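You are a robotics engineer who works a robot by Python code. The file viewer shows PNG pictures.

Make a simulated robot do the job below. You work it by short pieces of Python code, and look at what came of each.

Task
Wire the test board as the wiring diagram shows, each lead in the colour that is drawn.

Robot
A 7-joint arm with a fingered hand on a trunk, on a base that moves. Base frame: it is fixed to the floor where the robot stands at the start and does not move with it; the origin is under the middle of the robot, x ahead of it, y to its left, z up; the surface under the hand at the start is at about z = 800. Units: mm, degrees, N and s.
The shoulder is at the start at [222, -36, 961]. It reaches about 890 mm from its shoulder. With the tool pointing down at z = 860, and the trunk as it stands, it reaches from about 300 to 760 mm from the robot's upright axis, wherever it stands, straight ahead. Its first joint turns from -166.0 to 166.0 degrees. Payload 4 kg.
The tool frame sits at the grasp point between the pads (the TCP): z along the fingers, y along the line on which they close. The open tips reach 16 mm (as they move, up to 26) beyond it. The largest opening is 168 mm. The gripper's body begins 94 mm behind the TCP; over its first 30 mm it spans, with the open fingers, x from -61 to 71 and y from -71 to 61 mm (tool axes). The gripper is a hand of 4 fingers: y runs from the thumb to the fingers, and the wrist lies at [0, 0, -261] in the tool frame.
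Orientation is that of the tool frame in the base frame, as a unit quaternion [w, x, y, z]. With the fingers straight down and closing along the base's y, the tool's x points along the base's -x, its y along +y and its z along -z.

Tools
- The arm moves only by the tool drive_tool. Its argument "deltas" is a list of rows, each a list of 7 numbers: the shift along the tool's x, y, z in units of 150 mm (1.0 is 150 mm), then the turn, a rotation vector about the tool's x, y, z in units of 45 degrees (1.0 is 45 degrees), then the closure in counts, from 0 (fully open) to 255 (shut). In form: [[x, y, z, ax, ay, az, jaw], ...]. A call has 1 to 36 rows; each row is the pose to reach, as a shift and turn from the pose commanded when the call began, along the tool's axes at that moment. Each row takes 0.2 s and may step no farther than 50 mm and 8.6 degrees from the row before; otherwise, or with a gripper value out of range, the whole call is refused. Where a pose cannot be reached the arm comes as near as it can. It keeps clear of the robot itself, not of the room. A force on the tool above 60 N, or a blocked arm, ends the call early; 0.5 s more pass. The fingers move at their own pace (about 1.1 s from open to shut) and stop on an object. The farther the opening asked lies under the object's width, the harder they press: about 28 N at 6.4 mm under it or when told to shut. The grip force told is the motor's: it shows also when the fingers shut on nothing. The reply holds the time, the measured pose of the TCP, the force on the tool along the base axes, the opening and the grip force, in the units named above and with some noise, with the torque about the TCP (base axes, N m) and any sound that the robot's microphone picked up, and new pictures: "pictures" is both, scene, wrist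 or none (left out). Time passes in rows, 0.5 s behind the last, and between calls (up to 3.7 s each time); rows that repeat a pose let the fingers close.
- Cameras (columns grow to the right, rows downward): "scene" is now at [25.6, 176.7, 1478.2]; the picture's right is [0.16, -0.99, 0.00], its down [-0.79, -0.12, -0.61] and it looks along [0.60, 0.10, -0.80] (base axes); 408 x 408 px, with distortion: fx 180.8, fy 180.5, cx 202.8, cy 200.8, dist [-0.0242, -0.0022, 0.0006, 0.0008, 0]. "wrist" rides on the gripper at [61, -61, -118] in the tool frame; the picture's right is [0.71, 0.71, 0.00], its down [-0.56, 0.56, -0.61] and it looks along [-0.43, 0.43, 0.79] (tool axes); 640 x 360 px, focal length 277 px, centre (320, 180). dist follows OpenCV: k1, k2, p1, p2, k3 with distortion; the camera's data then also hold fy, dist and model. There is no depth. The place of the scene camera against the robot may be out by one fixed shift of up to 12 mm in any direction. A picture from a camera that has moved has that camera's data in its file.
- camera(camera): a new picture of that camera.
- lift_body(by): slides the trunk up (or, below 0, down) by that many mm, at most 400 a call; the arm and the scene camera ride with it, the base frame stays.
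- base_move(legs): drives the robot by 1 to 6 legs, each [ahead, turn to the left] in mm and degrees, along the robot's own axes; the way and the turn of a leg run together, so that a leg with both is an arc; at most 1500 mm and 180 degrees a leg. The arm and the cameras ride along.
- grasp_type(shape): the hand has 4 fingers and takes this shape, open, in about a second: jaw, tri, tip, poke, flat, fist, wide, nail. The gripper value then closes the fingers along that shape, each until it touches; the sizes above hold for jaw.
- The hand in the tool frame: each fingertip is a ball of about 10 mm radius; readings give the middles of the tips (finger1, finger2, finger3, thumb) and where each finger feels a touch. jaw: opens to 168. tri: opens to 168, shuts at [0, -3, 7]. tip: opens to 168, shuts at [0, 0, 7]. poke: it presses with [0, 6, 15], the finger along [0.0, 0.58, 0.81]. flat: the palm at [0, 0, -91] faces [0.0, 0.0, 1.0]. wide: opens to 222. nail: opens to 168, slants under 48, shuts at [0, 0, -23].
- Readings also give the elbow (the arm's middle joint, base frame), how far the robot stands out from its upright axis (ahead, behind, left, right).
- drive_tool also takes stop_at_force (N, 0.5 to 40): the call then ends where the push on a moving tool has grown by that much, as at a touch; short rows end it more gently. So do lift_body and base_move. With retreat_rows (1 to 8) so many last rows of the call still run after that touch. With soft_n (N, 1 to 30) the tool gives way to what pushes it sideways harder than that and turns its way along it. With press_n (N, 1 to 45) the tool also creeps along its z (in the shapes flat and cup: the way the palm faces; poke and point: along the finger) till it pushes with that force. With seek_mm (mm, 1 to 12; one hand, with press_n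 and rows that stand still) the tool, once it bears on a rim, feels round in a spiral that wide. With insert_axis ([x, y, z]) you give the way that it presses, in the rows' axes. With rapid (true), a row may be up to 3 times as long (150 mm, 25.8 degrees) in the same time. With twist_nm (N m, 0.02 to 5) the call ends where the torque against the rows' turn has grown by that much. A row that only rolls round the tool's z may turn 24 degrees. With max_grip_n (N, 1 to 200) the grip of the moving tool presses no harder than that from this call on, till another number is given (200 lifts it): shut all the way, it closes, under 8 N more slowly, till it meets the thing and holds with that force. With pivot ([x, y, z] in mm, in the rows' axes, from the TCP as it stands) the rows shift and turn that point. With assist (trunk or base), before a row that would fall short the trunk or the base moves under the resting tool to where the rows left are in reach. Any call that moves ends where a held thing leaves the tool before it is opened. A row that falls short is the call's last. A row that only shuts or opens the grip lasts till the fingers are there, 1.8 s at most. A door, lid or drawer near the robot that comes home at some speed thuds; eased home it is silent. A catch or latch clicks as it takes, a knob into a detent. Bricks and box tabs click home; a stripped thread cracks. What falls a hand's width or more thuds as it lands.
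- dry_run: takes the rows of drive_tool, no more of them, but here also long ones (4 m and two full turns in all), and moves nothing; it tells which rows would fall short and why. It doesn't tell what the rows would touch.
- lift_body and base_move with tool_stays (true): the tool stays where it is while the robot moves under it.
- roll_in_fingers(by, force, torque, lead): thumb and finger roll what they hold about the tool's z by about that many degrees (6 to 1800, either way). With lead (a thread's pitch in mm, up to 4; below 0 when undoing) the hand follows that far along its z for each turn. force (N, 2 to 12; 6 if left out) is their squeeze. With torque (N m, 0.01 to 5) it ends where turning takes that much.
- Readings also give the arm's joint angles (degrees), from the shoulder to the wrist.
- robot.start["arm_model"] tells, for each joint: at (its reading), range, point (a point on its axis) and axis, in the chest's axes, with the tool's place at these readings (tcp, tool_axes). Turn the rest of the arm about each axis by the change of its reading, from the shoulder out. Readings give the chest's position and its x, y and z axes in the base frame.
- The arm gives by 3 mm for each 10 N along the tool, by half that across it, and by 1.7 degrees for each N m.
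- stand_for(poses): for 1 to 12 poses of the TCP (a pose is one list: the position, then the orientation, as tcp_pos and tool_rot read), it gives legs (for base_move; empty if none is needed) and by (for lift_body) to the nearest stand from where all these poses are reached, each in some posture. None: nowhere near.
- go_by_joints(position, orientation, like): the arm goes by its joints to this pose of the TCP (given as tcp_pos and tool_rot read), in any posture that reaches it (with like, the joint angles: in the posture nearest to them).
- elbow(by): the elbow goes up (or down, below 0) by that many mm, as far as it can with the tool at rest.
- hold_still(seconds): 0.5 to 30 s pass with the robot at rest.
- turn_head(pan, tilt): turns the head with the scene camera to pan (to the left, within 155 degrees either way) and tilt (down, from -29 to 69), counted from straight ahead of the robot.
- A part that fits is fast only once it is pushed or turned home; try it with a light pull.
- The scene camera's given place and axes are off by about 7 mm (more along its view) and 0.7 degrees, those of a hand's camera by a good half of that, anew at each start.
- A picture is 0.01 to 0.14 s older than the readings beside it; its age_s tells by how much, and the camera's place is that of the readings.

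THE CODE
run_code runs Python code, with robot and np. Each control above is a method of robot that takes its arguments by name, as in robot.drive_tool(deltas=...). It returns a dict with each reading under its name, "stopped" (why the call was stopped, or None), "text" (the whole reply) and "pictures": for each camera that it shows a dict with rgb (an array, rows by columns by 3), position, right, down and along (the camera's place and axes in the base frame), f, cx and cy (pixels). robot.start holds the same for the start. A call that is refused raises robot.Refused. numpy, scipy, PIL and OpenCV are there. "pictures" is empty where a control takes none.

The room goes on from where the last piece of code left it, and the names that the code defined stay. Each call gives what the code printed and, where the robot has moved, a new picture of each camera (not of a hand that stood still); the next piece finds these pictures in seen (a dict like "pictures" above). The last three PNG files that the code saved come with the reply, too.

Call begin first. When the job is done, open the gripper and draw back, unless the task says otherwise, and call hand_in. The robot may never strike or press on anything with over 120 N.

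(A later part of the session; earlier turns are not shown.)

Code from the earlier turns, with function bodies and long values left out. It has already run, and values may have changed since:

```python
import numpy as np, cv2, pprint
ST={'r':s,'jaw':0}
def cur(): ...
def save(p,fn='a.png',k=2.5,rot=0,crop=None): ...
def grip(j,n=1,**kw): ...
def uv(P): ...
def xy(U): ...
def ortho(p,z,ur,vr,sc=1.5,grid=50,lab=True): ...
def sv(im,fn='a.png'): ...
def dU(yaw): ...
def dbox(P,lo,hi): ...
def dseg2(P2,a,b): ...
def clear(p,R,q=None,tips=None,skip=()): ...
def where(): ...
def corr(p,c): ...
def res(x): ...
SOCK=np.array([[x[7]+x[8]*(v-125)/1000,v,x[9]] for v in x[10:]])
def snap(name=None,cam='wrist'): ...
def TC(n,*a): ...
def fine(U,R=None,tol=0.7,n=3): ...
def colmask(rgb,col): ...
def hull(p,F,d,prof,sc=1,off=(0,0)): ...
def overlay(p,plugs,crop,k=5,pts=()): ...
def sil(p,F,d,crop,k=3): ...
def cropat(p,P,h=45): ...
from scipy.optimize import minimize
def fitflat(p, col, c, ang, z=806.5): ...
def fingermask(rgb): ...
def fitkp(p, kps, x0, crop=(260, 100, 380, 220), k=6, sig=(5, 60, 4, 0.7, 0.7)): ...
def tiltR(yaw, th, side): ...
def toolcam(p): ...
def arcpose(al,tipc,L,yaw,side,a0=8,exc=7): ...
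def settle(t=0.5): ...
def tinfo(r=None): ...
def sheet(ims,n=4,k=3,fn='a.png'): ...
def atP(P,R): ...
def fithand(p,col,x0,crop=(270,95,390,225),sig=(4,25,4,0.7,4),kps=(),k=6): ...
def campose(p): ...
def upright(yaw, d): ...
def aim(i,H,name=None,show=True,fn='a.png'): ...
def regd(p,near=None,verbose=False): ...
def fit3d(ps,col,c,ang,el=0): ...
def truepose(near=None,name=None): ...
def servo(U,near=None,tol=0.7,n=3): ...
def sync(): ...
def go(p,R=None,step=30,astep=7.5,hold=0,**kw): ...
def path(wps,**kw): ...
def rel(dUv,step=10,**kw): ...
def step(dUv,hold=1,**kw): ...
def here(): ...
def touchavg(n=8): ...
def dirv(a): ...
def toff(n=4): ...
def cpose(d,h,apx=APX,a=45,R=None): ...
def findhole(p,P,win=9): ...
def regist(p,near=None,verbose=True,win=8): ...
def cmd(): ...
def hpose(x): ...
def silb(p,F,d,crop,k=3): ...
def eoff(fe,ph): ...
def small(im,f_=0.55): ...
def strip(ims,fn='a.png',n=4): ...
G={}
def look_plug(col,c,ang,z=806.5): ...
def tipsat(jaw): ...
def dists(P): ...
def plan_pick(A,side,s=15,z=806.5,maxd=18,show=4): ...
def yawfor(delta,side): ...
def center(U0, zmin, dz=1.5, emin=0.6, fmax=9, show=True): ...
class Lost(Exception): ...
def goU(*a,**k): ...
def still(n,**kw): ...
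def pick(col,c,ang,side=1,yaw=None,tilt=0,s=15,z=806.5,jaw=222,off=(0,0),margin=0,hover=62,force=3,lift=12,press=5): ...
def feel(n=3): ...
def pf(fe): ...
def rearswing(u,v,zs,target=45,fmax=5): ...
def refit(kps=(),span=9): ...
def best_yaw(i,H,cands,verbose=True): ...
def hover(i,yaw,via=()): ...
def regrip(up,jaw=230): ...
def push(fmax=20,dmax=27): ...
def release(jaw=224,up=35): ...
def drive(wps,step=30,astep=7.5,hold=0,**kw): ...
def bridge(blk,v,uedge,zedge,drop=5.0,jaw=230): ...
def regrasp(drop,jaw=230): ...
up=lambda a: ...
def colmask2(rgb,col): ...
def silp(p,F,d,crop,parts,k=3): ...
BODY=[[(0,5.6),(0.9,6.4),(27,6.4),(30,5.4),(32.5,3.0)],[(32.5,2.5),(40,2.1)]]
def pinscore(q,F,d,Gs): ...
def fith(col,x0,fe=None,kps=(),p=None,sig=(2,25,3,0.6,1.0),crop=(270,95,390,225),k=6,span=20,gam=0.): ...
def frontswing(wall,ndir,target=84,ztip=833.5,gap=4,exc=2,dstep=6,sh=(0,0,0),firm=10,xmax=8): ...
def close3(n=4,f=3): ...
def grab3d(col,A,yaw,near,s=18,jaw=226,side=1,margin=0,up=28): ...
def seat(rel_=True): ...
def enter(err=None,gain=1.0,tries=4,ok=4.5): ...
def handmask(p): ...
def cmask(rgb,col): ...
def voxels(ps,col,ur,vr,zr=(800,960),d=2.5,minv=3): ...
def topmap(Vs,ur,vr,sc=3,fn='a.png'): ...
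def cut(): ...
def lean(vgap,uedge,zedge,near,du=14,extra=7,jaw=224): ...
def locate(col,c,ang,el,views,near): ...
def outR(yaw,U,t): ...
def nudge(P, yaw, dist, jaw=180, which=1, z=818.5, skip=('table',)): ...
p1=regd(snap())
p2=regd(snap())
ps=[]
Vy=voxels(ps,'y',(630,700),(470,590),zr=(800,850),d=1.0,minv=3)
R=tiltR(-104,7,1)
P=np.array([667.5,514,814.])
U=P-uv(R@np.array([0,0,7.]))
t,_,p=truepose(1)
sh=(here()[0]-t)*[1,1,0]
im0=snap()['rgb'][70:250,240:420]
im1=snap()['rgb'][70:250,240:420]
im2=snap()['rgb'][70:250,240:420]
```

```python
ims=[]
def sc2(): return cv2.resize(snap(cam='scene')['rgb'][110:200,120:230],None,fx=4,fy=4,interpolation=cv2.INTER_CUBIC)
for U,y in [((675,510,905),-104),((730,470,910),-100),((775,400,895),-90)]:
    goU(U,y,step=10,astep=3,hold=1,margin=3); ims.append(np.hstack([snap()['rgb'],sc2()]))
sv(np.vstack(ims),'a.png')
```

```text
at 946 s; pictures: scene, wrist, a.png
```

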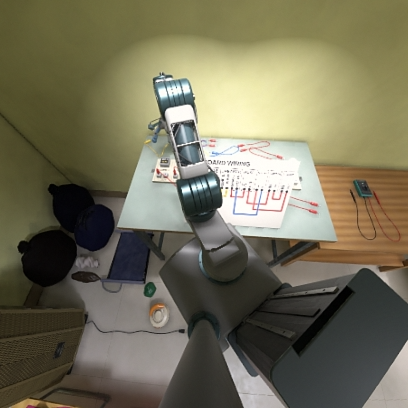

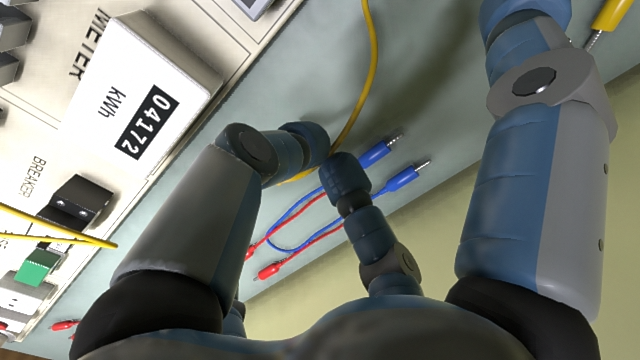

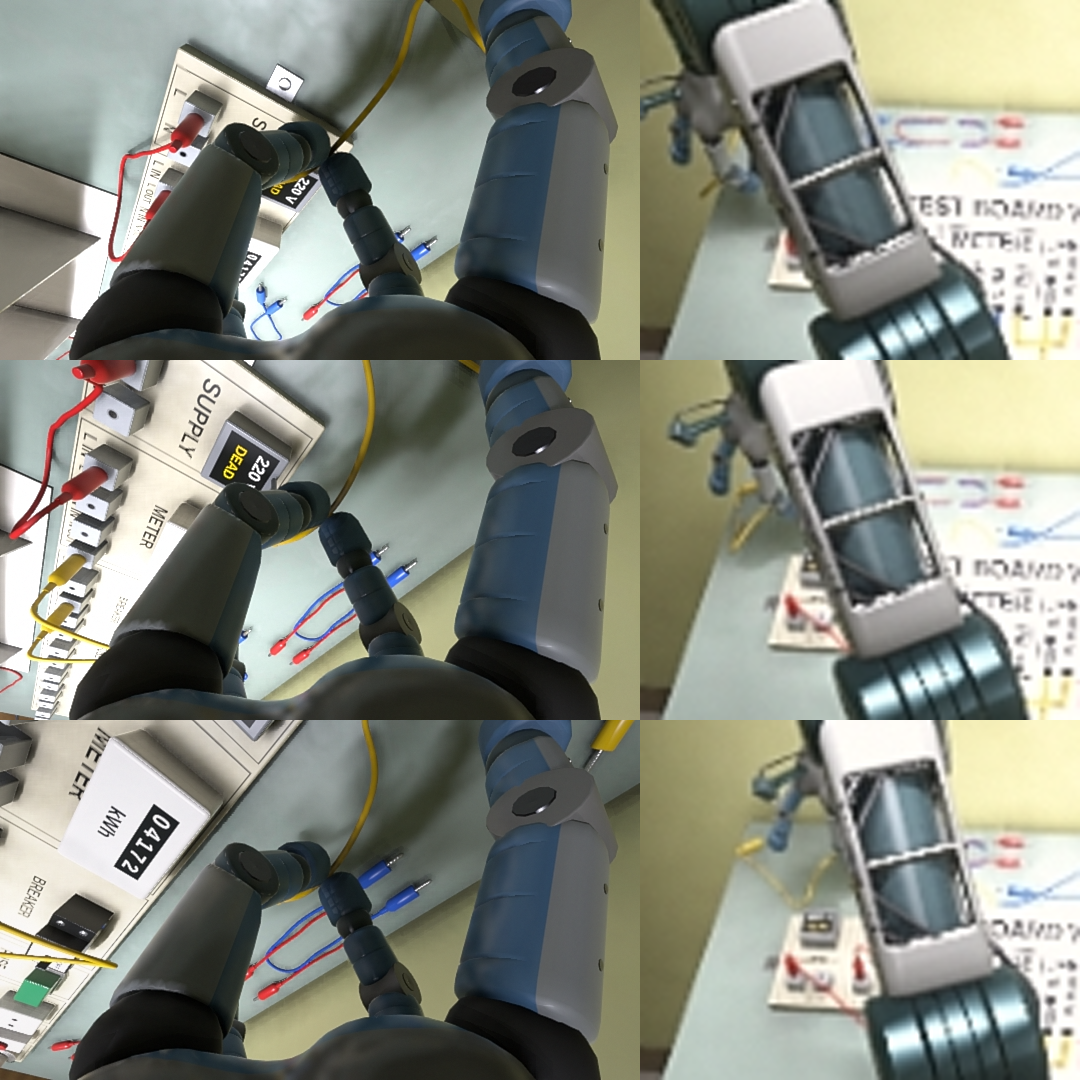

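```python
goU([797,300,885],-90,step=12,margin=3); goU([797,165,885],-90,step=10,margin=3,hold=1); im0=np.hstack([snap()['rgb'],sc2()])
goU([790,345,875],-90,step=15,margin=3); goU([786,362,850],-90,step=8,margin=3);  goU([786,368,826],-90,step=6,margin=0,hold=1); im1=np.hstack([snap()['rgb'],sc2()])
grip(215,n=2); rel([0,0,30],step=8); grip(165,max_grip_n=200); goU([790,380,960],-90,hold=1); p1=snap()
goU([790,360,960],10,hold=1); p2=snap()
sv(np.vstack([im0,im1]),'b.png'); sv(np.hstack([ortho(p,806,(700,910),(230,590),sc=2,grid=50) for p in (p1,p2)]),'a.png')
```

```text
Traceback (most recent call last):
  File "code139", line 4, in <module>
    goU([790,360,960],10,hold=1); p2=snap()
    ~~~^^^^^^^^^^^^^^^^^^^^^^^^^
  File "code65", line 4, in goU
    r=_goU0(*a,**k)
  File "code15", line 63, in goU
    if d<margin or e>3: raise RuntimeError(f'unsafe {w[:3]} ik {e}')
                        ^^^^^^^^^^^^^^^^^^^^^^^^^^^^^^^^^^^^^^^^^^^^
RuntimeError: unsafe [(-6.2, 'wall', 'f2'), (54.4, 'card', 'shoulder'), (68.6, 'gusL', 'shoulder')] ik 0.15989377460927384
at 962 s; pictures: scene, wrist
```

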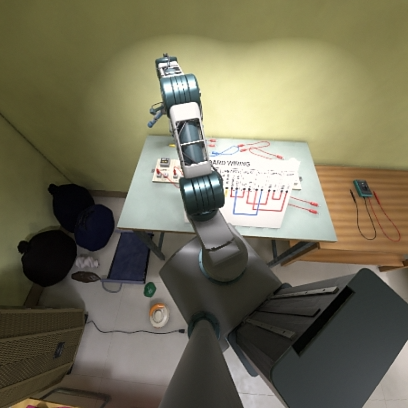

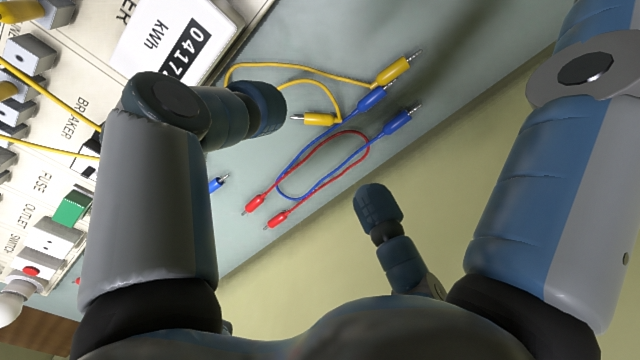

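```python
goU([765,350,930],-45,hold=1); p2=snap(); goU([765,370,930],-135,hold=1); p3=snap()
sv(np.hstack([ortho(p,806,(700,910),(230,500),sc=2.7,grid=50) for p in (p2,p3)]),'a.png')
```

```text
at 967 s; pictures: scene, wrist, a.png
```

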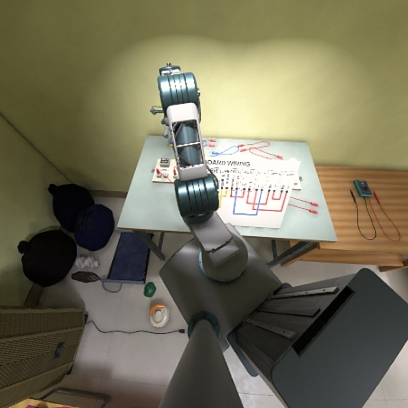

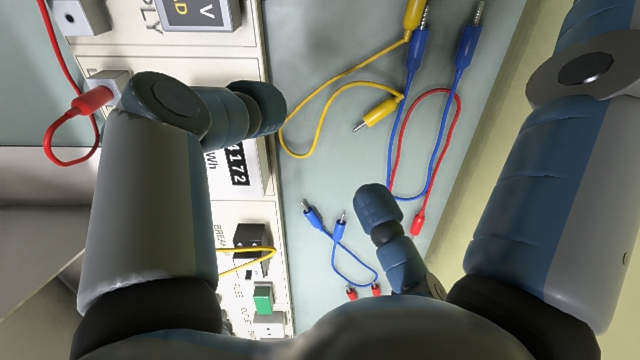

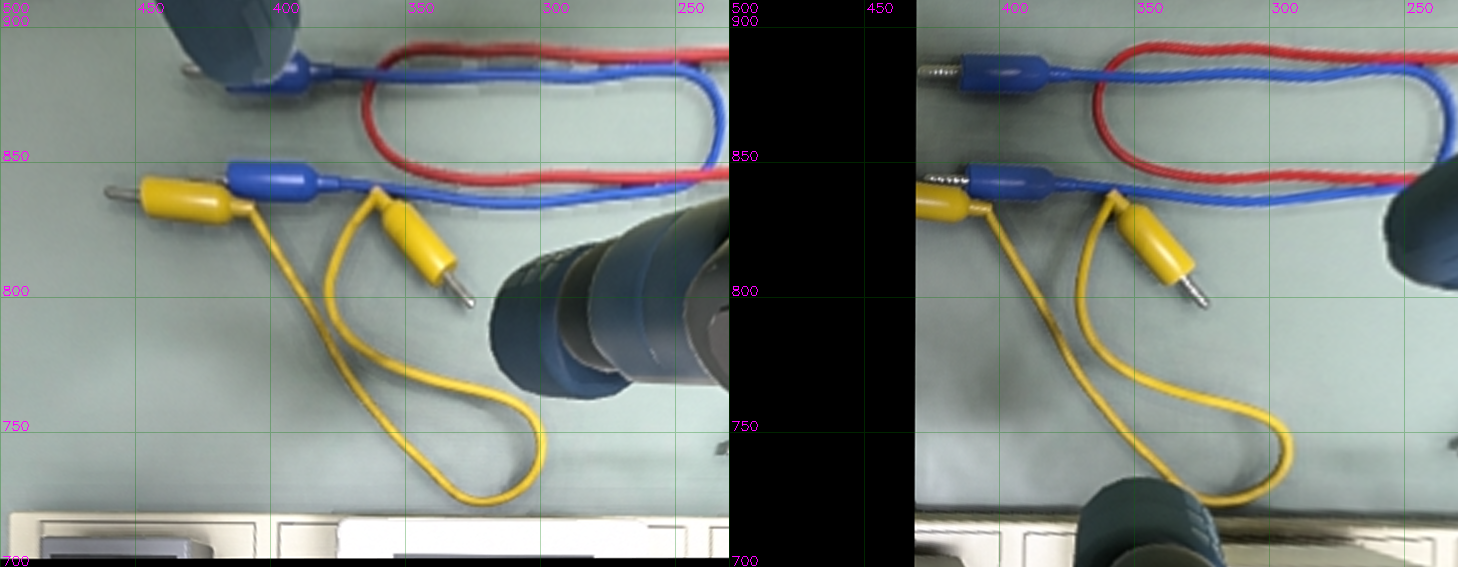

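```python
goU([755,340,930],-45); goU([755,335,930],50,step=30); goU([810,338,880],50,hold=1,margin=3)
A=look_plug('y',(820,345),221); sv(A['im'],'a.png'); kw=plan_pick(A,1,s=12.5,maxd=9); where()
```

```text
plug F [808.2 334.7 806.5] ang 222.2 fill 0.91 cmd-cam [1.1 0.4 0.1]
   (np.float64(5.6), {'yaw': 48.22997395137699, 'tilt': 0, 'jaw': 220, 'off': [-0.0, 0.0]}, 6.0, (8.0, 'wall', 'f2'))
   (np.float64(5.1), {'yaw': 48.22997395137699, 'tilt': -3, 'jaw': 220, 'off': [-0.0, 0.0]}, 6.0, (7.4, 'wall', 'f2'))
   (np.float64(5.0), {'yaw': 48.22997395137699, 'tilt': 0, 'jaw': 226, 'off': [-0.0, 0.0]}, 6.0, (8.0, 'wall', 'f2'))
   (np.float64(5.0), {'yaw': 51.22997395137699, 'tilt': 0, 'jaw': 220, 'off': [-0.0, 0.0]}, 9.0, (12.9, 'wall', 'f2'))
t 974.1 U [809.3 338.9 880.7] yaw 50.2 zaxis [ -0.1  -0.1 -57.3] F [ 0.1 -1.3 -0.3] gap 60.1 gf 0.0 J [28.2, -8.3, 50.7, 67.4, 0.3, 62.1, -121.3] trunk 0.0 [(18.9, 'wall', 'f2'), (46.2, 'meter', 'f0')]
at 974 s; pictures: scene, wrist, a.png
```

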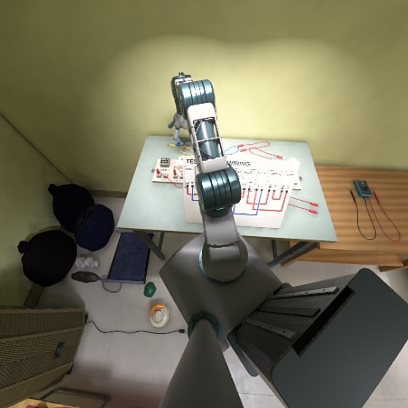

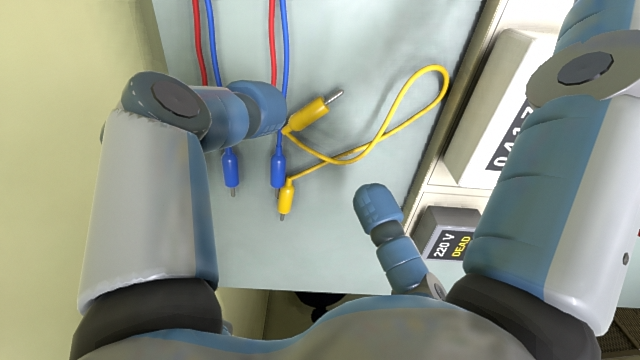

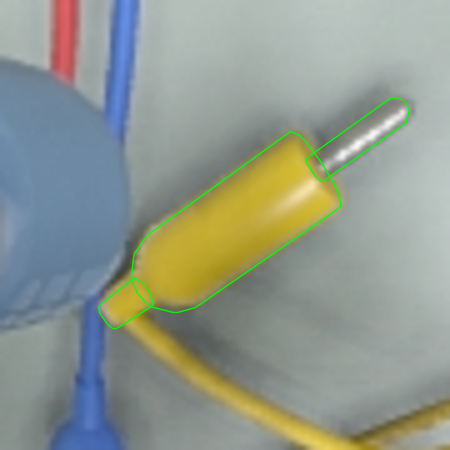

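```python
H=pick('y',(818,344),222,side=1,s=12.5,jaw=225,yaw=48,press=6)
if G['fe']['off'][1]<3.4:
    goU([805,340,880],48,step=10,margin=2); goU([745,335,892],20,step=10,astep=4,margin=3); goU([670,325,892],0,step=10,astep=4,margin=3,hold=1); H=refit(); save(H['p'],'b.png',k=2)
```

```text
plug F [807.5 335.3 806.5] ang 222.4 fill 0.92 cmd-cam [ 0.6  1.  -0.4]
  clear [(8.3, 'wall', 'f2'), (9.2, 'board', 'f0'), (21.2, 'meter', 'f0')]
STOPPED stopped in row 8: the force on the tool changed by as much as was aske
  down at [818.5 345.3 819. ] None
  press [-0.8  0.   4.1] None
  press [-1.5  0.3  4.9] None
  gap 7.3 gf 2.9 tips [0.4, 11.6, 5.6] [-0.3, -14.6, 7.0] idle [114.2, 0.3, -4.0] touch [None, [-0.2, 4.6, 10.4], None, [-0.5, -7.9, 9.1]] meanF [1.16, -1.37, 4.89]
  gap 7.0 gf 2.5 tips [0.2, 11.6, 7.3] [-0.3, -14.6, 7.0] idle [113.2, -0.1, -2.3] touch [None, [0.3, 5.5, 11.0], None, [0.0, -6.4, 10.3]] meanF [0.19, -0.0, 0.4]
  held [15.5  0.5  1.1 -0.5  5.4] off [-0.1  3.7] chord 11.525
at 987 s; pictures: scene, wrist, a.png
```

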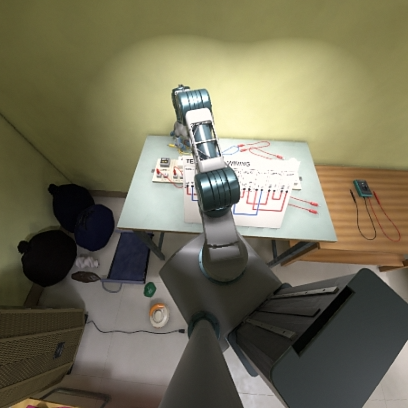

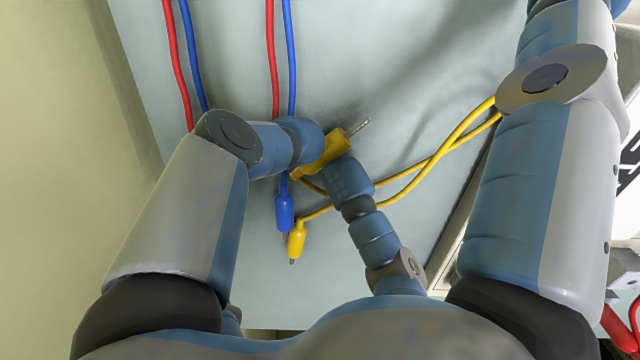

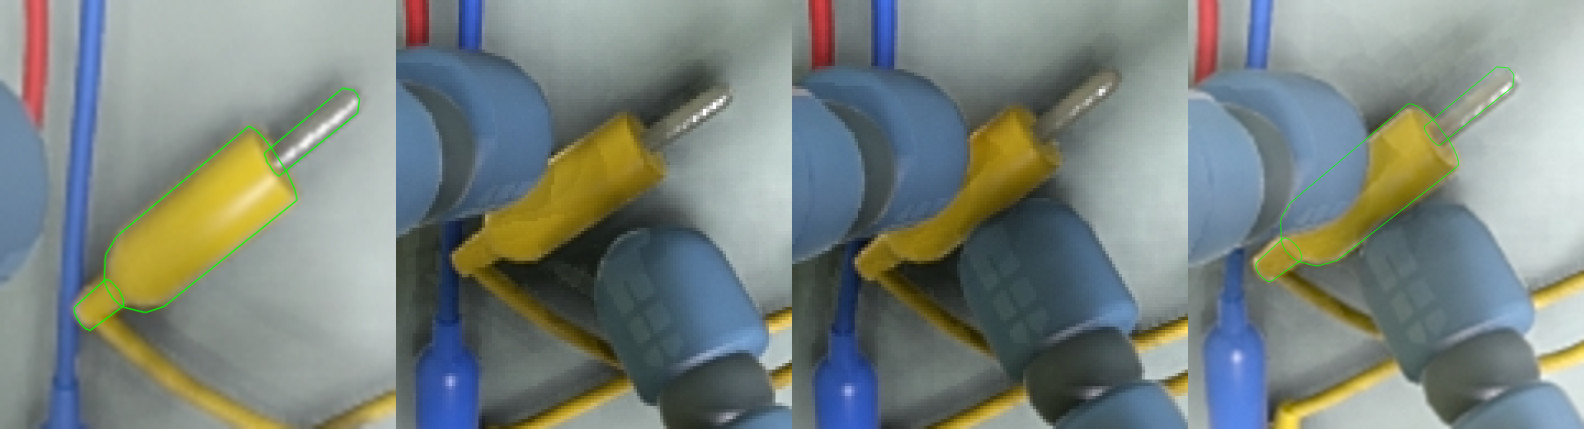

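```python
def putdown(U,yaw,jaw=222):
    goU([U[0],U[1],here()[0][2]],yaw,step=5,astep=3,margin=0); goU([U[0],U[1],823],yaw,step=3,margin=0); rel([0,0,-6],step=1.2,stop_at_force=2); grip(jaw,n=2); rel([0,0,25],step=8)
putdown((800,345),55)
H=pick('y',(800,345),230,side=1,s=16,jaw=223,press=6); where()
```

```text
STOPPED stopped in row 5: the force on the tool changed by as much as was aske
  plug F [790.9 333.9 806.5] ang 232.1 fill 0.91 cmd-cam [-0.5  0.3 -0. ]
  clear [(6.0, 'board', 'f0'), (15.5, 'meter', 'f0'), (31.1, 'wall', 'f2')]
STOPPED stopped in row 7: the force on the tool changed by as much as was aske
  down at [800.9 347.6 816.9] [None, [-1.1, 19.6, 18.3], None, None]
  press [-0.2 -0.3  2.3] [None, [-1.1, 20.1, 17.8], None, [-1.4, -20.2, 17.8]]
  press [-0.7 -0.1  4.5] [None, [-0.3, 19.7, 18.4], None, [0.4, -19.3, 18.8]]
  press [-0.8  0.1  6.9] [None, [0.0, 20.2, 17.8], None, [0.4, -20.0, 17.8]]
  gap 7.2 gf 2.3 tips [-0.6, 13.5, 6.3] [-0.6, -11.4, 6.7] idle [116.7, 0.0, -6.4] touch [None, [0.2, 9.9, 12.2], None, [0.5, -9.4, 14.1]] meanF [0.53, -0.17, 7.83]
  gap 6.2 gf 3.2 tips [-0.6, 13.5, 6.3] [-0.6, -11.4, 6.7] idle [110.8, 0.2, -3.4] touch [None, [0.3, 6.6, 9.5], None, [0.0, -4.8, 10.2]] meanF [0.36, 0.07, -0.49]
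  held [18.3  2.3  0.3  1.4  4.7] off [-0.1  2.9] chord 11.899999999999999
t 1006.0 U [801.8 347.1 826.5] yaw 52.2 zaxis [  0.    0.  -57.3] F [ 0.1 -0.3 -0.7] gap 6.2 gf 3.2 J [27.8, -9.0, 55.3, 70.4, 0.2, 54.3, -122.0] trunk 0.0 [(8.3, 'board', 'f0'), (9.8, 'table', 'f3')]
at 1006 s; pictures: scene, wrist, a.png
```

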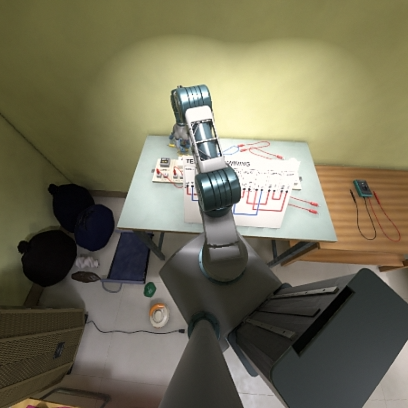

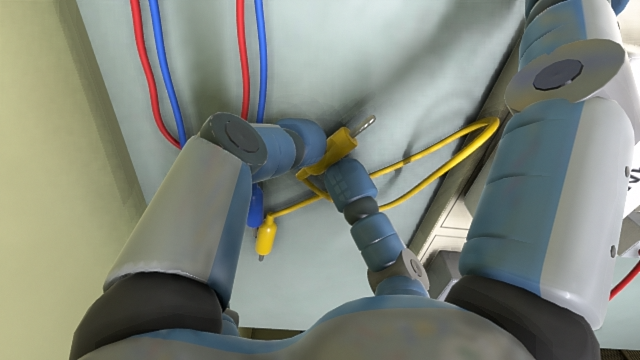

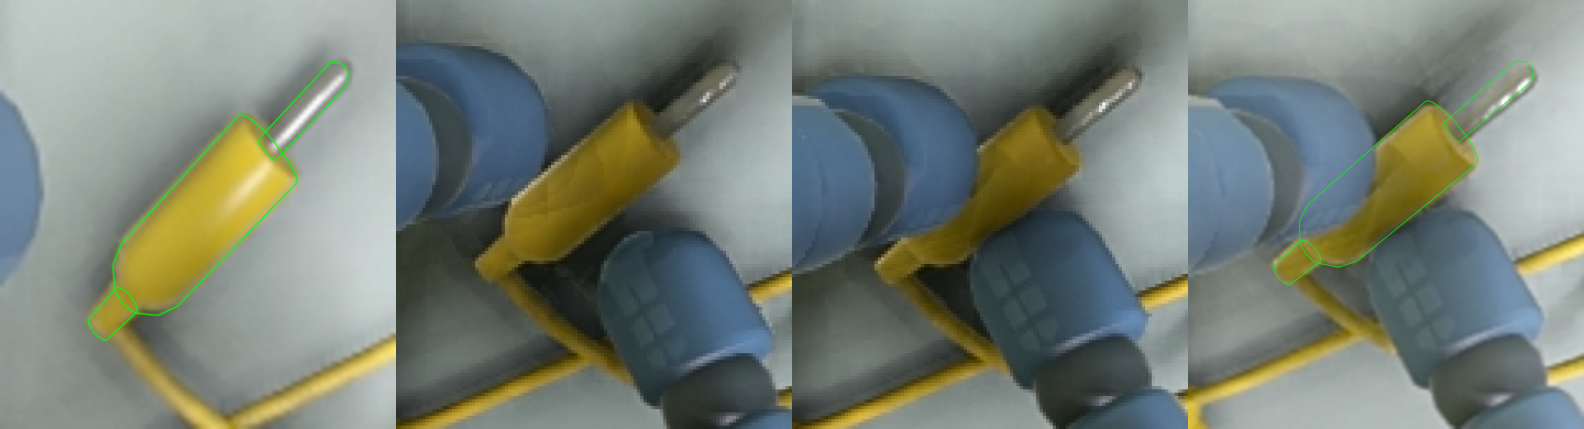

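```python
goU([800,345,880],50,step=10,margin=2); goU([745,335,892],20,step=10,astep=4,margin=3); goU([650,325,892],0,step=10,astep=4,margin=3,hold=1); H=refit(); save(H['p'],'b.png',k=2)
```

```text
refit [18.  -1.   0.4  1.2  3.8] tip [34.1  1.4 10.2] off [-0.2  3.1] y 0.9 chord 12.9 dist 24.9 zc 6.5
at 1013 s; pictures: scene, wrist, b.png
```

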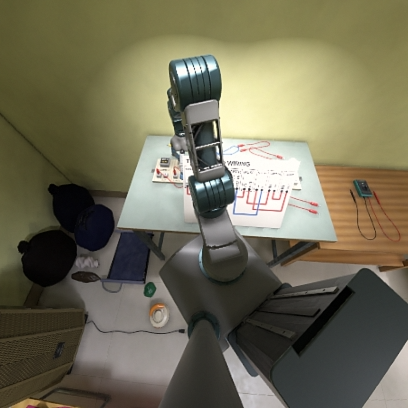

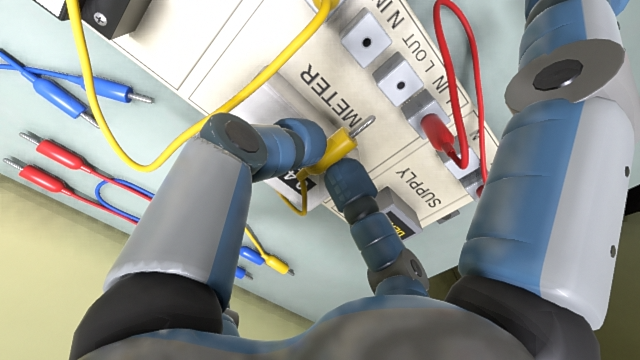

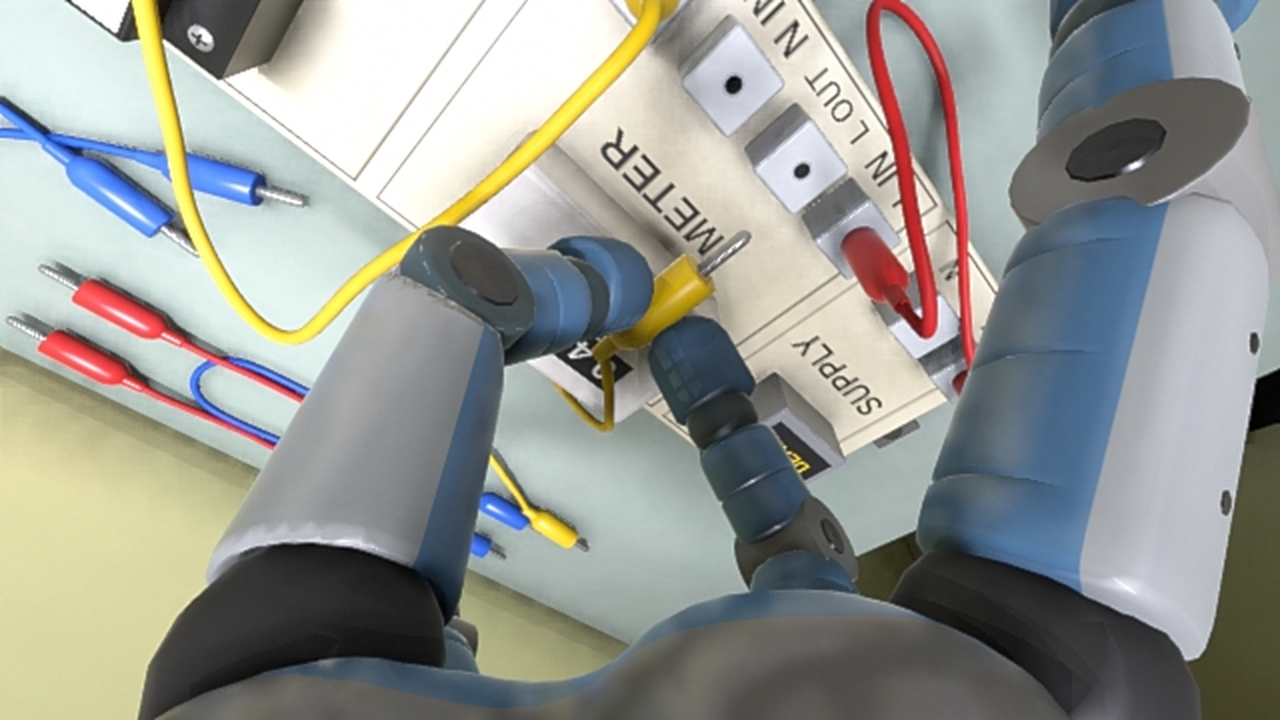

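```python
def lean(vgap,uedge,zedge,near,sedge=38,phi=22,jaw=226,ndir=180):
    H,sd=G['H'],G['side']; R=dU(yawfor(ndir,sd)); tipo=uv(R@H['tip']); du=sedge-H['x'][0]; U=np.array([uedge-du,vgap-tipo[1],zedge+34])
    goU(U,R,step=15,hold=1,margin=3)
    t,_,p=truepose(near); sh=(here()[0]-t)*[1,1,0] if 'off' in p else np.zeros(3); U=U+sh
    e=abs(H['x'][4]); zc=zedge+2.3+6.9+e; ze=zc-du*np.tan(np.radians(phi))
    goU([U[0],U[1],zc+3],R,margin=0,step=8); log=[]; ims=[]
    for z in np.linspace(zc,ze,5):
        r=path([([U[0],U[1],z],R)],hold=2); F=uv(r.get('mean force') or r['force']); log.append(round(float(F[2]),1))
        if r['stopped'] or F[2]>3.5: break
    im0=cut(); print('  lean shift',sh,'z',round(z,1),log,pf(feel(1)))
    grip(240,n=2); grip(jaw,n=2); im1=cut(); G['ims']=[im0,im1]
    rel([0,0,25],step=8); grip(195)
lean(323.5,653,850.3,4)
A=locate('y',(624,322,835),180,33,[((635,322,880),0),((640,318,890),-45)],4); strip(G['ims'])
```

```text
lean shift [-0.3  0.3 -0. ] z 855.3 [0.3, 0.8, 0.8, 0.5, 2.2] off [-3.4  2.6] y 0.3 chord 7.1 dist 18.9 zc 4.4
  F [623.3 322.4 826.1] ang 182.3 el 48.6 tip [612.7 322.  814.1] relief [649.7 323.5 856.1]
at 1024 s; pictures: scene, wrist, b.png, a.png
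```

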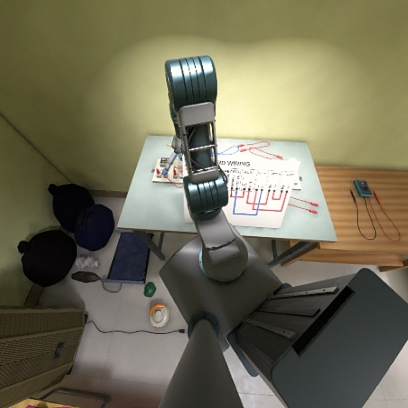

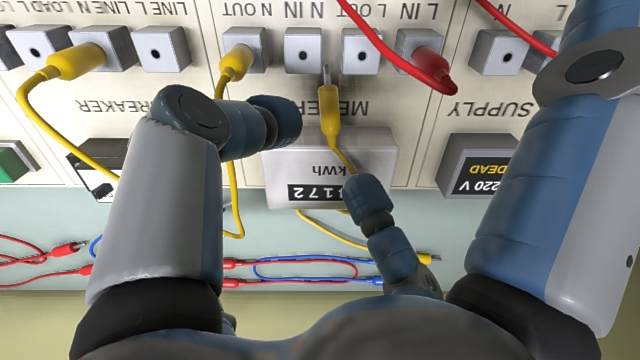

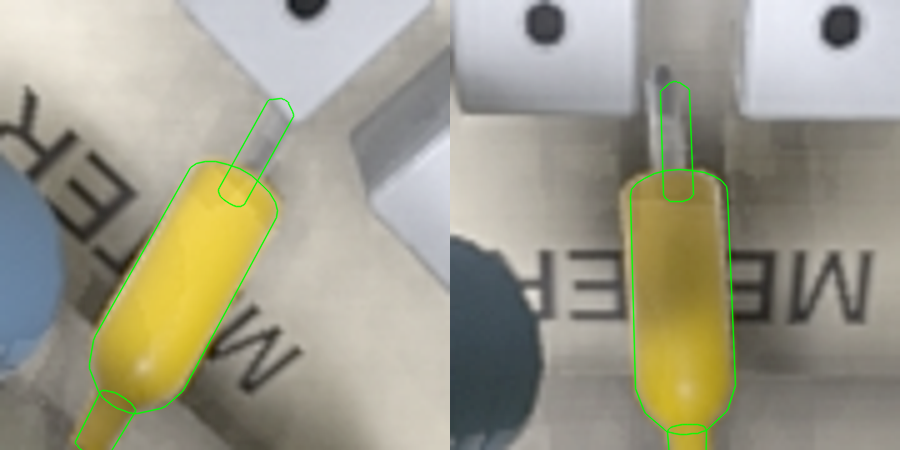

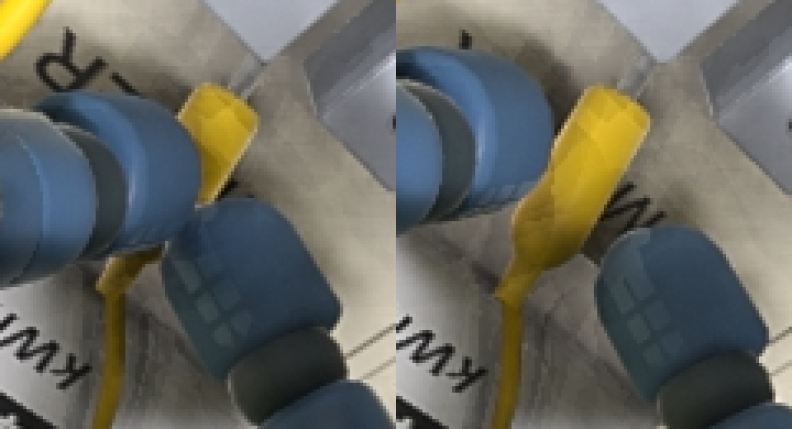

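```python
def fit3(ps,col,F0,ang,el,floor=None,wide=5):
    d0=np.array([np.cos(np.radians(ang))*np.cos(np.radians(el)),np.sin(np.radians(ang))*np.cos(np.radians(el)),-np.sin(np.radians(el))]); c=np.array(F0)-15*d0
    D=[]
    for p in ps:
        cr=cropat(p,xy(c)); M=colmask2(p['rgb'],col); f_=p['rgb'].astype(float)
        W=2*M-1
        if col!='b': W=W*(1-((f_[...,2]-f_[...,0]>0.28*f_[...,2])&(M<0.2)))
        f3=cv2.GaussianBlur(p['rgb'].astype(np.float32),(0,0),0.7)
        D.append((p,cr,W[cr[1]:cr[3],cr[0]:cr[2]],[np.gradient(f3.mean(2)),np.gradient(np.clip(f3[...,0]-f3[...,2],-2,28))]))
    def pose(x):
        a,e=np.radians(x[3]*3),np.radians(x[4]*3); d=xy([np.cos(a)*np.cos(e),np.sin(a)*np.cos(e),-np.sin(e)]); return xy(x[:3])+15*d,d
    def cost(x):
        F,d=pose(x); c_=-sum((silp(p,F,d,cr,BODY)*W).sum()+2*pinscore(p,F,d,Gs) for p,cr,W,Gs in D)
        if floor is not None: c_+=6*min(0,(F+14*d)[2]-floor-2)**2
        return c_
    st=sorted(([c[0]+i,c[1]+j,c[2]+k,ang/3,el/3] for i in (-wide,0,wide) for j in (-wide,0,wide) for k in (-wide,0,wide)),key=cost)[:2]
    rs=[]
    for x0 in st:
        x0=np.array(x0,float)
        for sz in (2,1): r=minimize(cost,x0,method='Nelder-Mead',options=dict(initial_simplex=np.vstack([x0,x0+sz*np.eye(5)]),xatol=0.05,fatol=0.1)); x0=r.x
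        rs.append(r)
    x0=min(rs,key=lambda r:r.fun).x; F,d=pose(x0)
    A=dict(F=uv(F),d=uv(d),ang=x0[3]*3,el=x0[4]*3,im=np.hstack([overlay(p,[(F,d)],cr) for p,cr,_,_ in D]),ps=ps)
    print('  F',A['F'],'ang',round(A['ang'],1),'el',round(A['el'],1),'tip',A['F']+16*A['d'],'relief',A['F']-40*A['d']); sv(A['im'],'b.png'); return A
def locate(col,c,ang,el,views,near,floor=815):
    ps=[]
    for U,y in views: goU(U,y,margin=3,hold=1,step=25); ps.append(regd(snap(),near))
    A=fit3d(ps,col,c,ang,el); return fit3(ps,col,A['F'],A['ang'],A['el'],floor=floor,wide=3)
A=fit3(A['ps'],'y',A['F'],A['ang'],A['el'],floor=815,wide=3)
H=grab3d('y',A,A['ang']-180,4,s=18); where()
```

```text
F [621.  321.2 829.3] ang 185.6 el 39.8 tip [608.7 320.  819. ] relief [651.5 324.2 854.9]
  clear [(5.7, 'meter', 'f3'), (13.2, 'socks', 'f1'), (13.8, 'plugs', 'f1')]
  shift [ 0.7 -0.2  0. ]
  grabbed off [-0.4  0.7] y 0.7 chord 12.1 dist 28.5 zc 6.7 [18.6 40.8  0.8  1.   0.8]
t 1032.8 U [632.8 322.8 848.8] yaw 5.5 zaxis [  0.1   0.2 -57.3] F [0.2 0.8 1.1] gap 5.8 gf 3.1 J [22.1, -6.3, 24.0, 123.7, -0.1, 32.3, -72.2] trunk 0.0 [(8.5, 'meter', 'f3'), (11.6, 'socks', 'f1')]
at 1033 s; pictures: scene, wrist, b.png, a.png
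```

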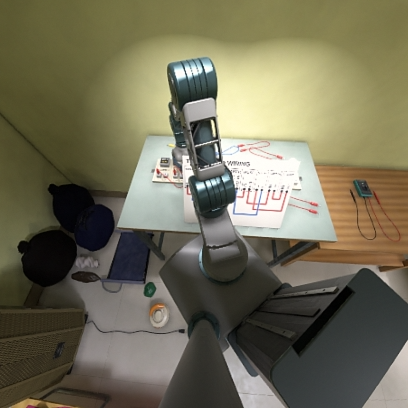

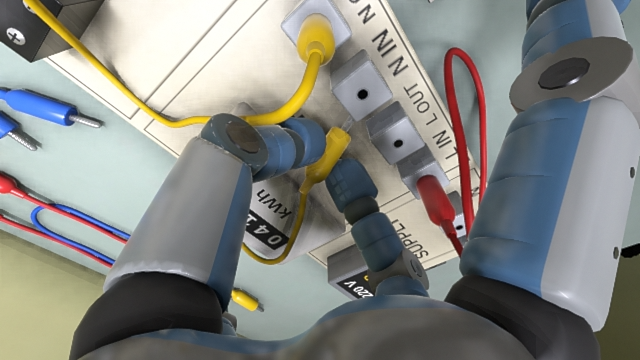

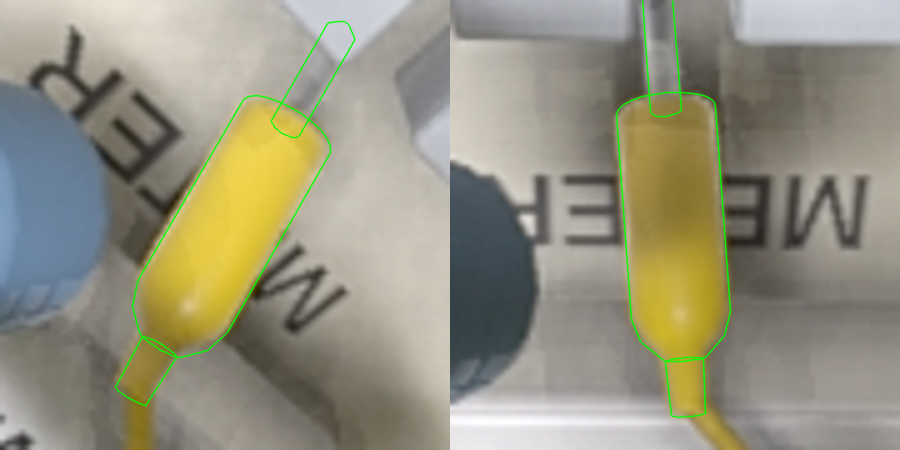

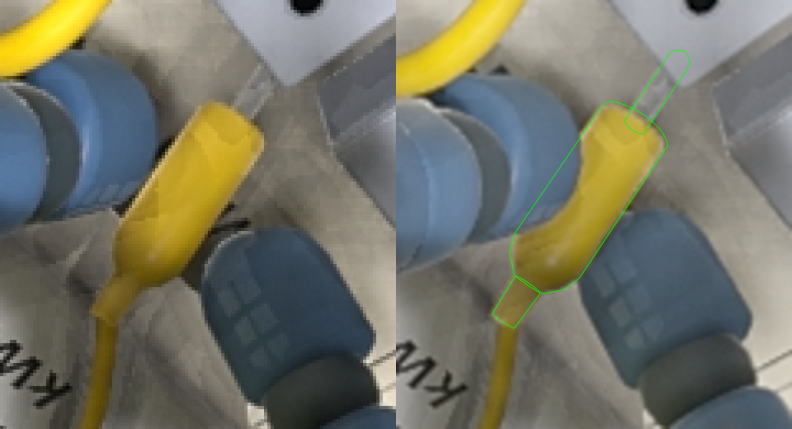

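```python
rel([3,0,5],step=3); rel([2,-2,22],step=6,hold=1); H=refit()
H=frontswing((SOCK[4,0]+11.2,SOCK[4,1]+2),180,target=85,ztip=832,gap=3); where()
best_yaw(6,H,[-100,-80,-60,-40,-20,20,30,40,50,60,75,90,110]);
```

```text
refit [18.7 39.5 -0.1  1.4  1.6] tip [25.7  1.3 30.2] off [-0.8  1.5] y 1.0 chord 11.4 dist 27.7 zc 6.7
  swing a46+0:45 s19 e2 F0.9 | a52+0:48 s19 e2 F1.0 | a58+0:52 s19 e2 F1.2 | a64+0:60 s19 e2 F1.2 | a70+0:65 s19 e2 F1.4 | a76+0:73 s19 e3 F1.4 | a82+0:81 s18 e3 F1.5 | a85+0:83 s19 e4 F1.3 | a85+1:83 s19 e5 F1.4 | a85+3:83 s19 e5 F1.3 | a85+4:87 s19 e5 F0.8
  refit [19.2 81.9 -0.6  1.6  5.3] tip [-0.3  1.3 42.5] off [-2.7 -0.2] y 1.5 chord 10.3 dist 24.6 zc 7.3
t 1055.9 U [610.6 307.  892.9] yaw 0.1 zaxis [  0.2   0.2 -57.3] F [-0.3 -0.  -0.2] gap 4.8 gf 4.3 J [22.1, -5.4, 11.7, 129.6, 0.0, 38.5, -67.7] trunk 0.0 [(12.0, 'plugs', 'f3'), (28.6, 'card', 'cam')]
   (-100, (21.2, 'plugs', 'f0'), 5, np.float64(0.2))
   (-80, (-1.9, 'card', 'cam'), -11, np.float64(0.0))
   (-60, (-19.2, 'card', 'cam'), -26, np.float64(0.1))
   (-40, (-23.2, 'card', 'cam'), -41, np.float64(0.0))
   (-20, (-23.9, 'card', 'cam'), -57, np.float64(10.6))
   (20, (-9.2, 'plugs', 'f3'), -93, np.float64(5.9))
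   (30, (-5.3, 'plugs', 'f3'), -102, np.float64(0.4))
   (40, (-0.6, 'plugs', 'f3'), -110, np.float64(0.2))
   (50, (3.5, 'plugs', 'f3'), -118, np.float64(0.1))
   (60, (7.5, 'plugs', 'f3'), -126, np.float64(0.0))
   (75, (12.2, 'plugs', 'f3'), -139, np.float64(0.1))
   (90, (14.6, 'plugs', 'f1'), -152, np.float64(0.3))
   (110, (10.0, 'plugs', 'f1'), -169, np.float64(0.1))
at 1056 s; pictures: scene, wrist, a.png
```

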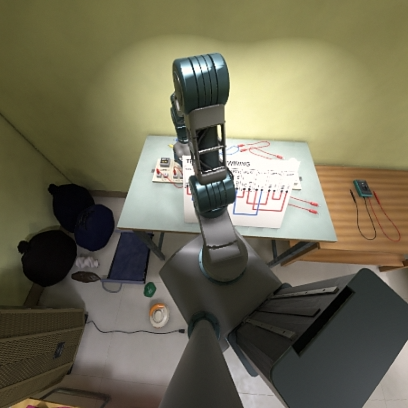

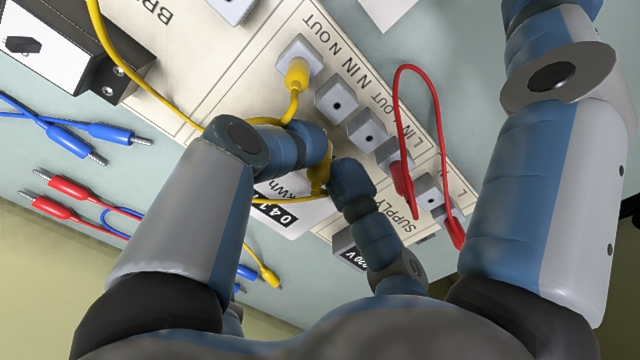

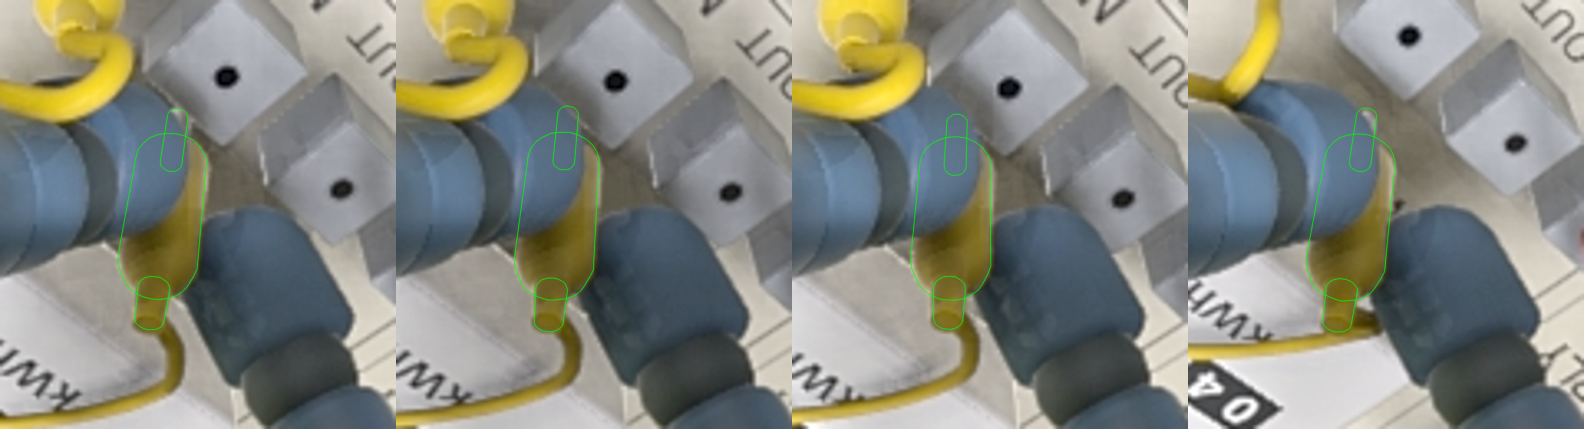

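```python
grip(255,n=1,max_grip_n=3); H=refit(); tinfo()
best_yaw(3,H,[-70,-55,-40,30,40,50,60,75]);
```

```text
refit [19.1 81.7 -0.7  1.8  5.3] tip [-0.2  1.3 42.4] off [-2.9  0.1] y 1.6 chord 10.4 dist 24.6 zc 7.3
  gap 4.9 gf 2.7 tips [-0.3, 14.0, 7.5] [0.8, -10.6, 7.1] idle [110.3, -0.2, -2.7] touch [None, [-2.6, 7.2, 6.9], None, [-2.8, -3.6, 7.6]] meanF [-0.17, -0.3, -0.1]
   (-70, (9.6, 'plugs', 'f1'), -6, np.float64(0.1))
   (-55, (4.6, 'plugs', 'f1'), -17, np.float64(0.0))
   (-40, (-1.3, 'plugs', 'f1'), -28, np.float64(0.0))
   (30, (8.1, 'plugs', 'f1'), -89, np.float64(0.2))
   (40, (12.4, 'plugs', 'f1'), -98, np.float64(0.0))
   (50, (8.5, 'gusL', 'f0'), -106, np.float64(0.0))
   (60, (7.6, 'gusL', 'f0'), -114, np.float64(0.0))
   (75, (19.8, 'plugs', 'f0'), -127, np.float64(0.0))
at 1057 s; pictures: scene, wrist
```

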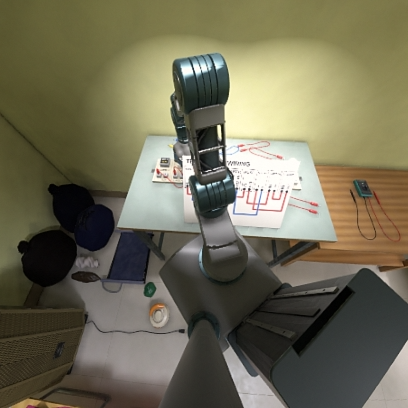

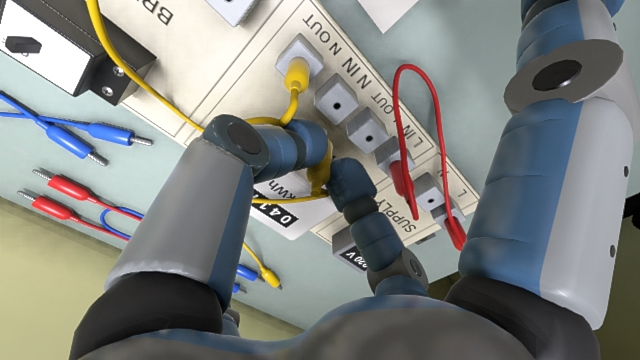

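```python
def hover(i,yaw,via=(),force=10):
    H=G['H']; grip(255,n=3,max_grip_n=force)
    for U,y in via: goU(U,y,step=15,astep=5,margin=4)
    R=upright(yaw,H['d']); goU(SOCK[i]+[0,0,26]-uv(R@H['tip']),R,step=15,astep=5,hold=1,margin=3)
    H=refit(); R=upright(yaw,H['d']); goU(SOCK[i]+[0,0,12]-uv(R@H['tip']),R,step=10,astep=4,hold=1,margin=3)
    H=refit(); err=aim(i,H,show=False)
    rel([-err[0],-err[1],5-err[2]],step=3,hold=1); H=refit(span=4); err=aim(i,H,fn='a.png'); G['err']=err; G['i']=i; return err
err=hover(3,40,via=[([612,330,905],15),([605,340,908],40)],force=3); where()
```

```text
refit [18.8 80.8 -0.2  1.7  5. ] tip [ 0.7  1.6 42.1] off [-2.9  0. ] y 1.5 chord 11.3 dist 24.6 zc 7.3
  refit [18.4 81.   0.1  1.7  5. ] tip [ 0.5  1.8 41.7] off [-2.8  0.5] y 1.6 chord 10.9 dist 24.6 zc 7.3
  holes [(3, [0.4, 1.9])]
  tip - hole [ 0.8  1.  13.1] plug dir [  0.1   0.1 -57.3]
  refit [18.6 81.7 -1.6  1.4  5.3] tip [-0.2  0.5 41.9] off [-3.   0.1] y 1.5 chord 10.9 dist 24.6 zc 7.3
  holes [(3, [0.8, 1.3]), (4, [0.9, 0.6])]
  tip - hole [ 1.5 -0.1  3.8] plug dir [  1.6  -0.7 -57.3]
t 1064.7 U [594.  334.5 885.9] yaw 40.2 zaxis [  6.9   5.9 -56.6] F [0.5 0.2 0.5] gap 5.2 gf 2.6 J [26.5, -16.5, 6.7, 139.6, -1.9, 24.8, -100.0] trunk 0.0 [(15.6, 'plugs', 'f1'), (20.2, 'card', 'wrist')]
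at 1065 s; pictures: scene, wrist, a.png
```

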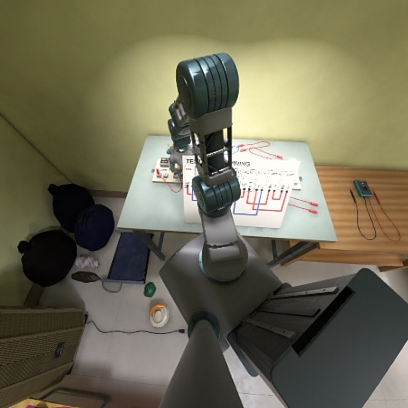

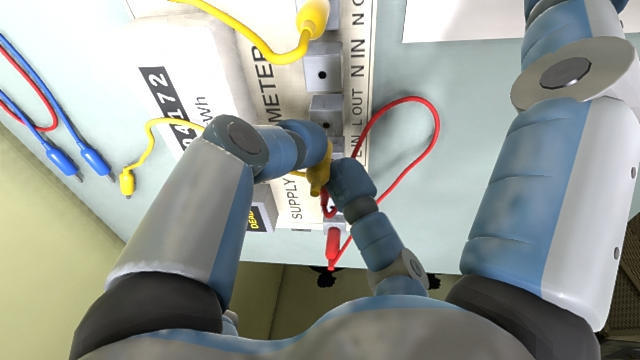

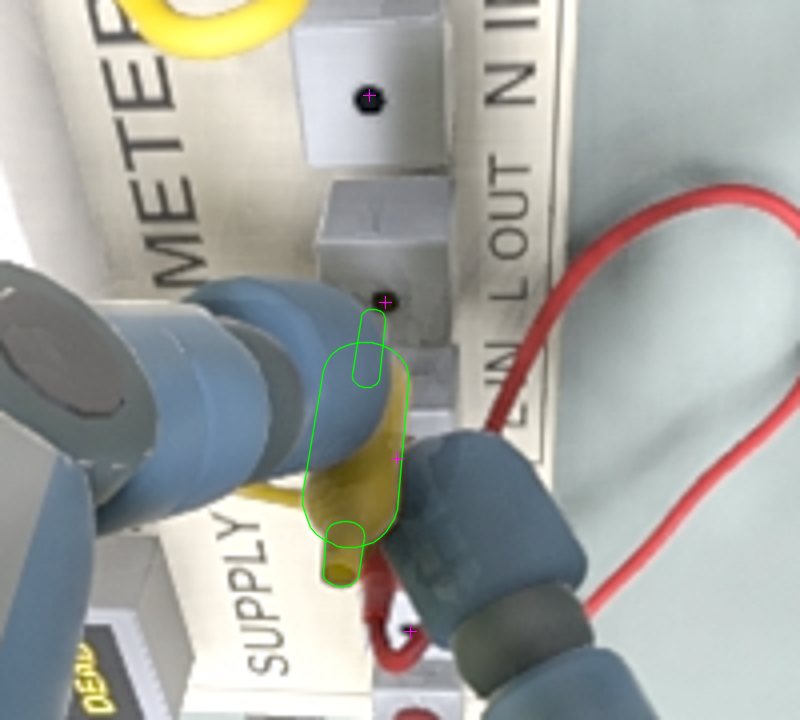

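```python
def enter(err=None,gain=1.0,tries=4,ok=4.5,f=3.5):
    i,H=G['i'],G['H']; err=G['err'] if err is None else np.array(err,float)
    if err[2]>2:
        if np.linalg.norm(err[:2])>0.9: rel([0,0,4],step=4); rel([-gain*err[0],-gain*err[1],-4],step=2,hold=1)
        G['ztop']=here()[0][2]-err[2]
    for t in range(tries):
        if t or err[2]<=2:
            rel([0,0,G['ztop']+3-here()[0][2]],step=3); rel([-err[0],-err[1],0],step=2,hold=1)
        r=rel([0,0,G['ztop']-9-here()[0][2]],step=0.8 if f>3 else 0.5,stop_at_force=f,hold=0); r=settle(0.5)
        depth=G['ztop']-uv(cur()[0])[2]; print('  depth',round(depth,1),'F',uv(r['mean force']),pf(feel(1)))
        if depth<ok: H=refit(span=4)
        err=aim(i,H,fn='a.png'); G['depth']=depth; G['err']=err
        if depth>=ok: break
    return depth
d=enter(err=[1.1,0.1,4.0],f=2.2,tries=1); H=refit(span=12); sv(H['im'],'b.png')
```

```text
STOPPED stopped in row 26: the force on the tool changed by as much as was ask
  depth 7.6 F [0.4 0.2 1.1] off [-3.  -0.2] y 1.4 chord 12.4 dist 24.6 zc 7.3
  holes [(4, [0.2, 1.2])]
  tip - hole [-0.5 -1.3 -6.6] plug dir [  1.8  -0.7 -57.3]
  refit [17.8 84.  -1.9  1.3  5.3] tip [-1.7  0.2 41.1] off [-2.9 -0.1] y 1.4 chord 11.8 dist 24.6 zc 7.3
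at 1073 s; pictures: scene, wrist, a.png, b.png
```

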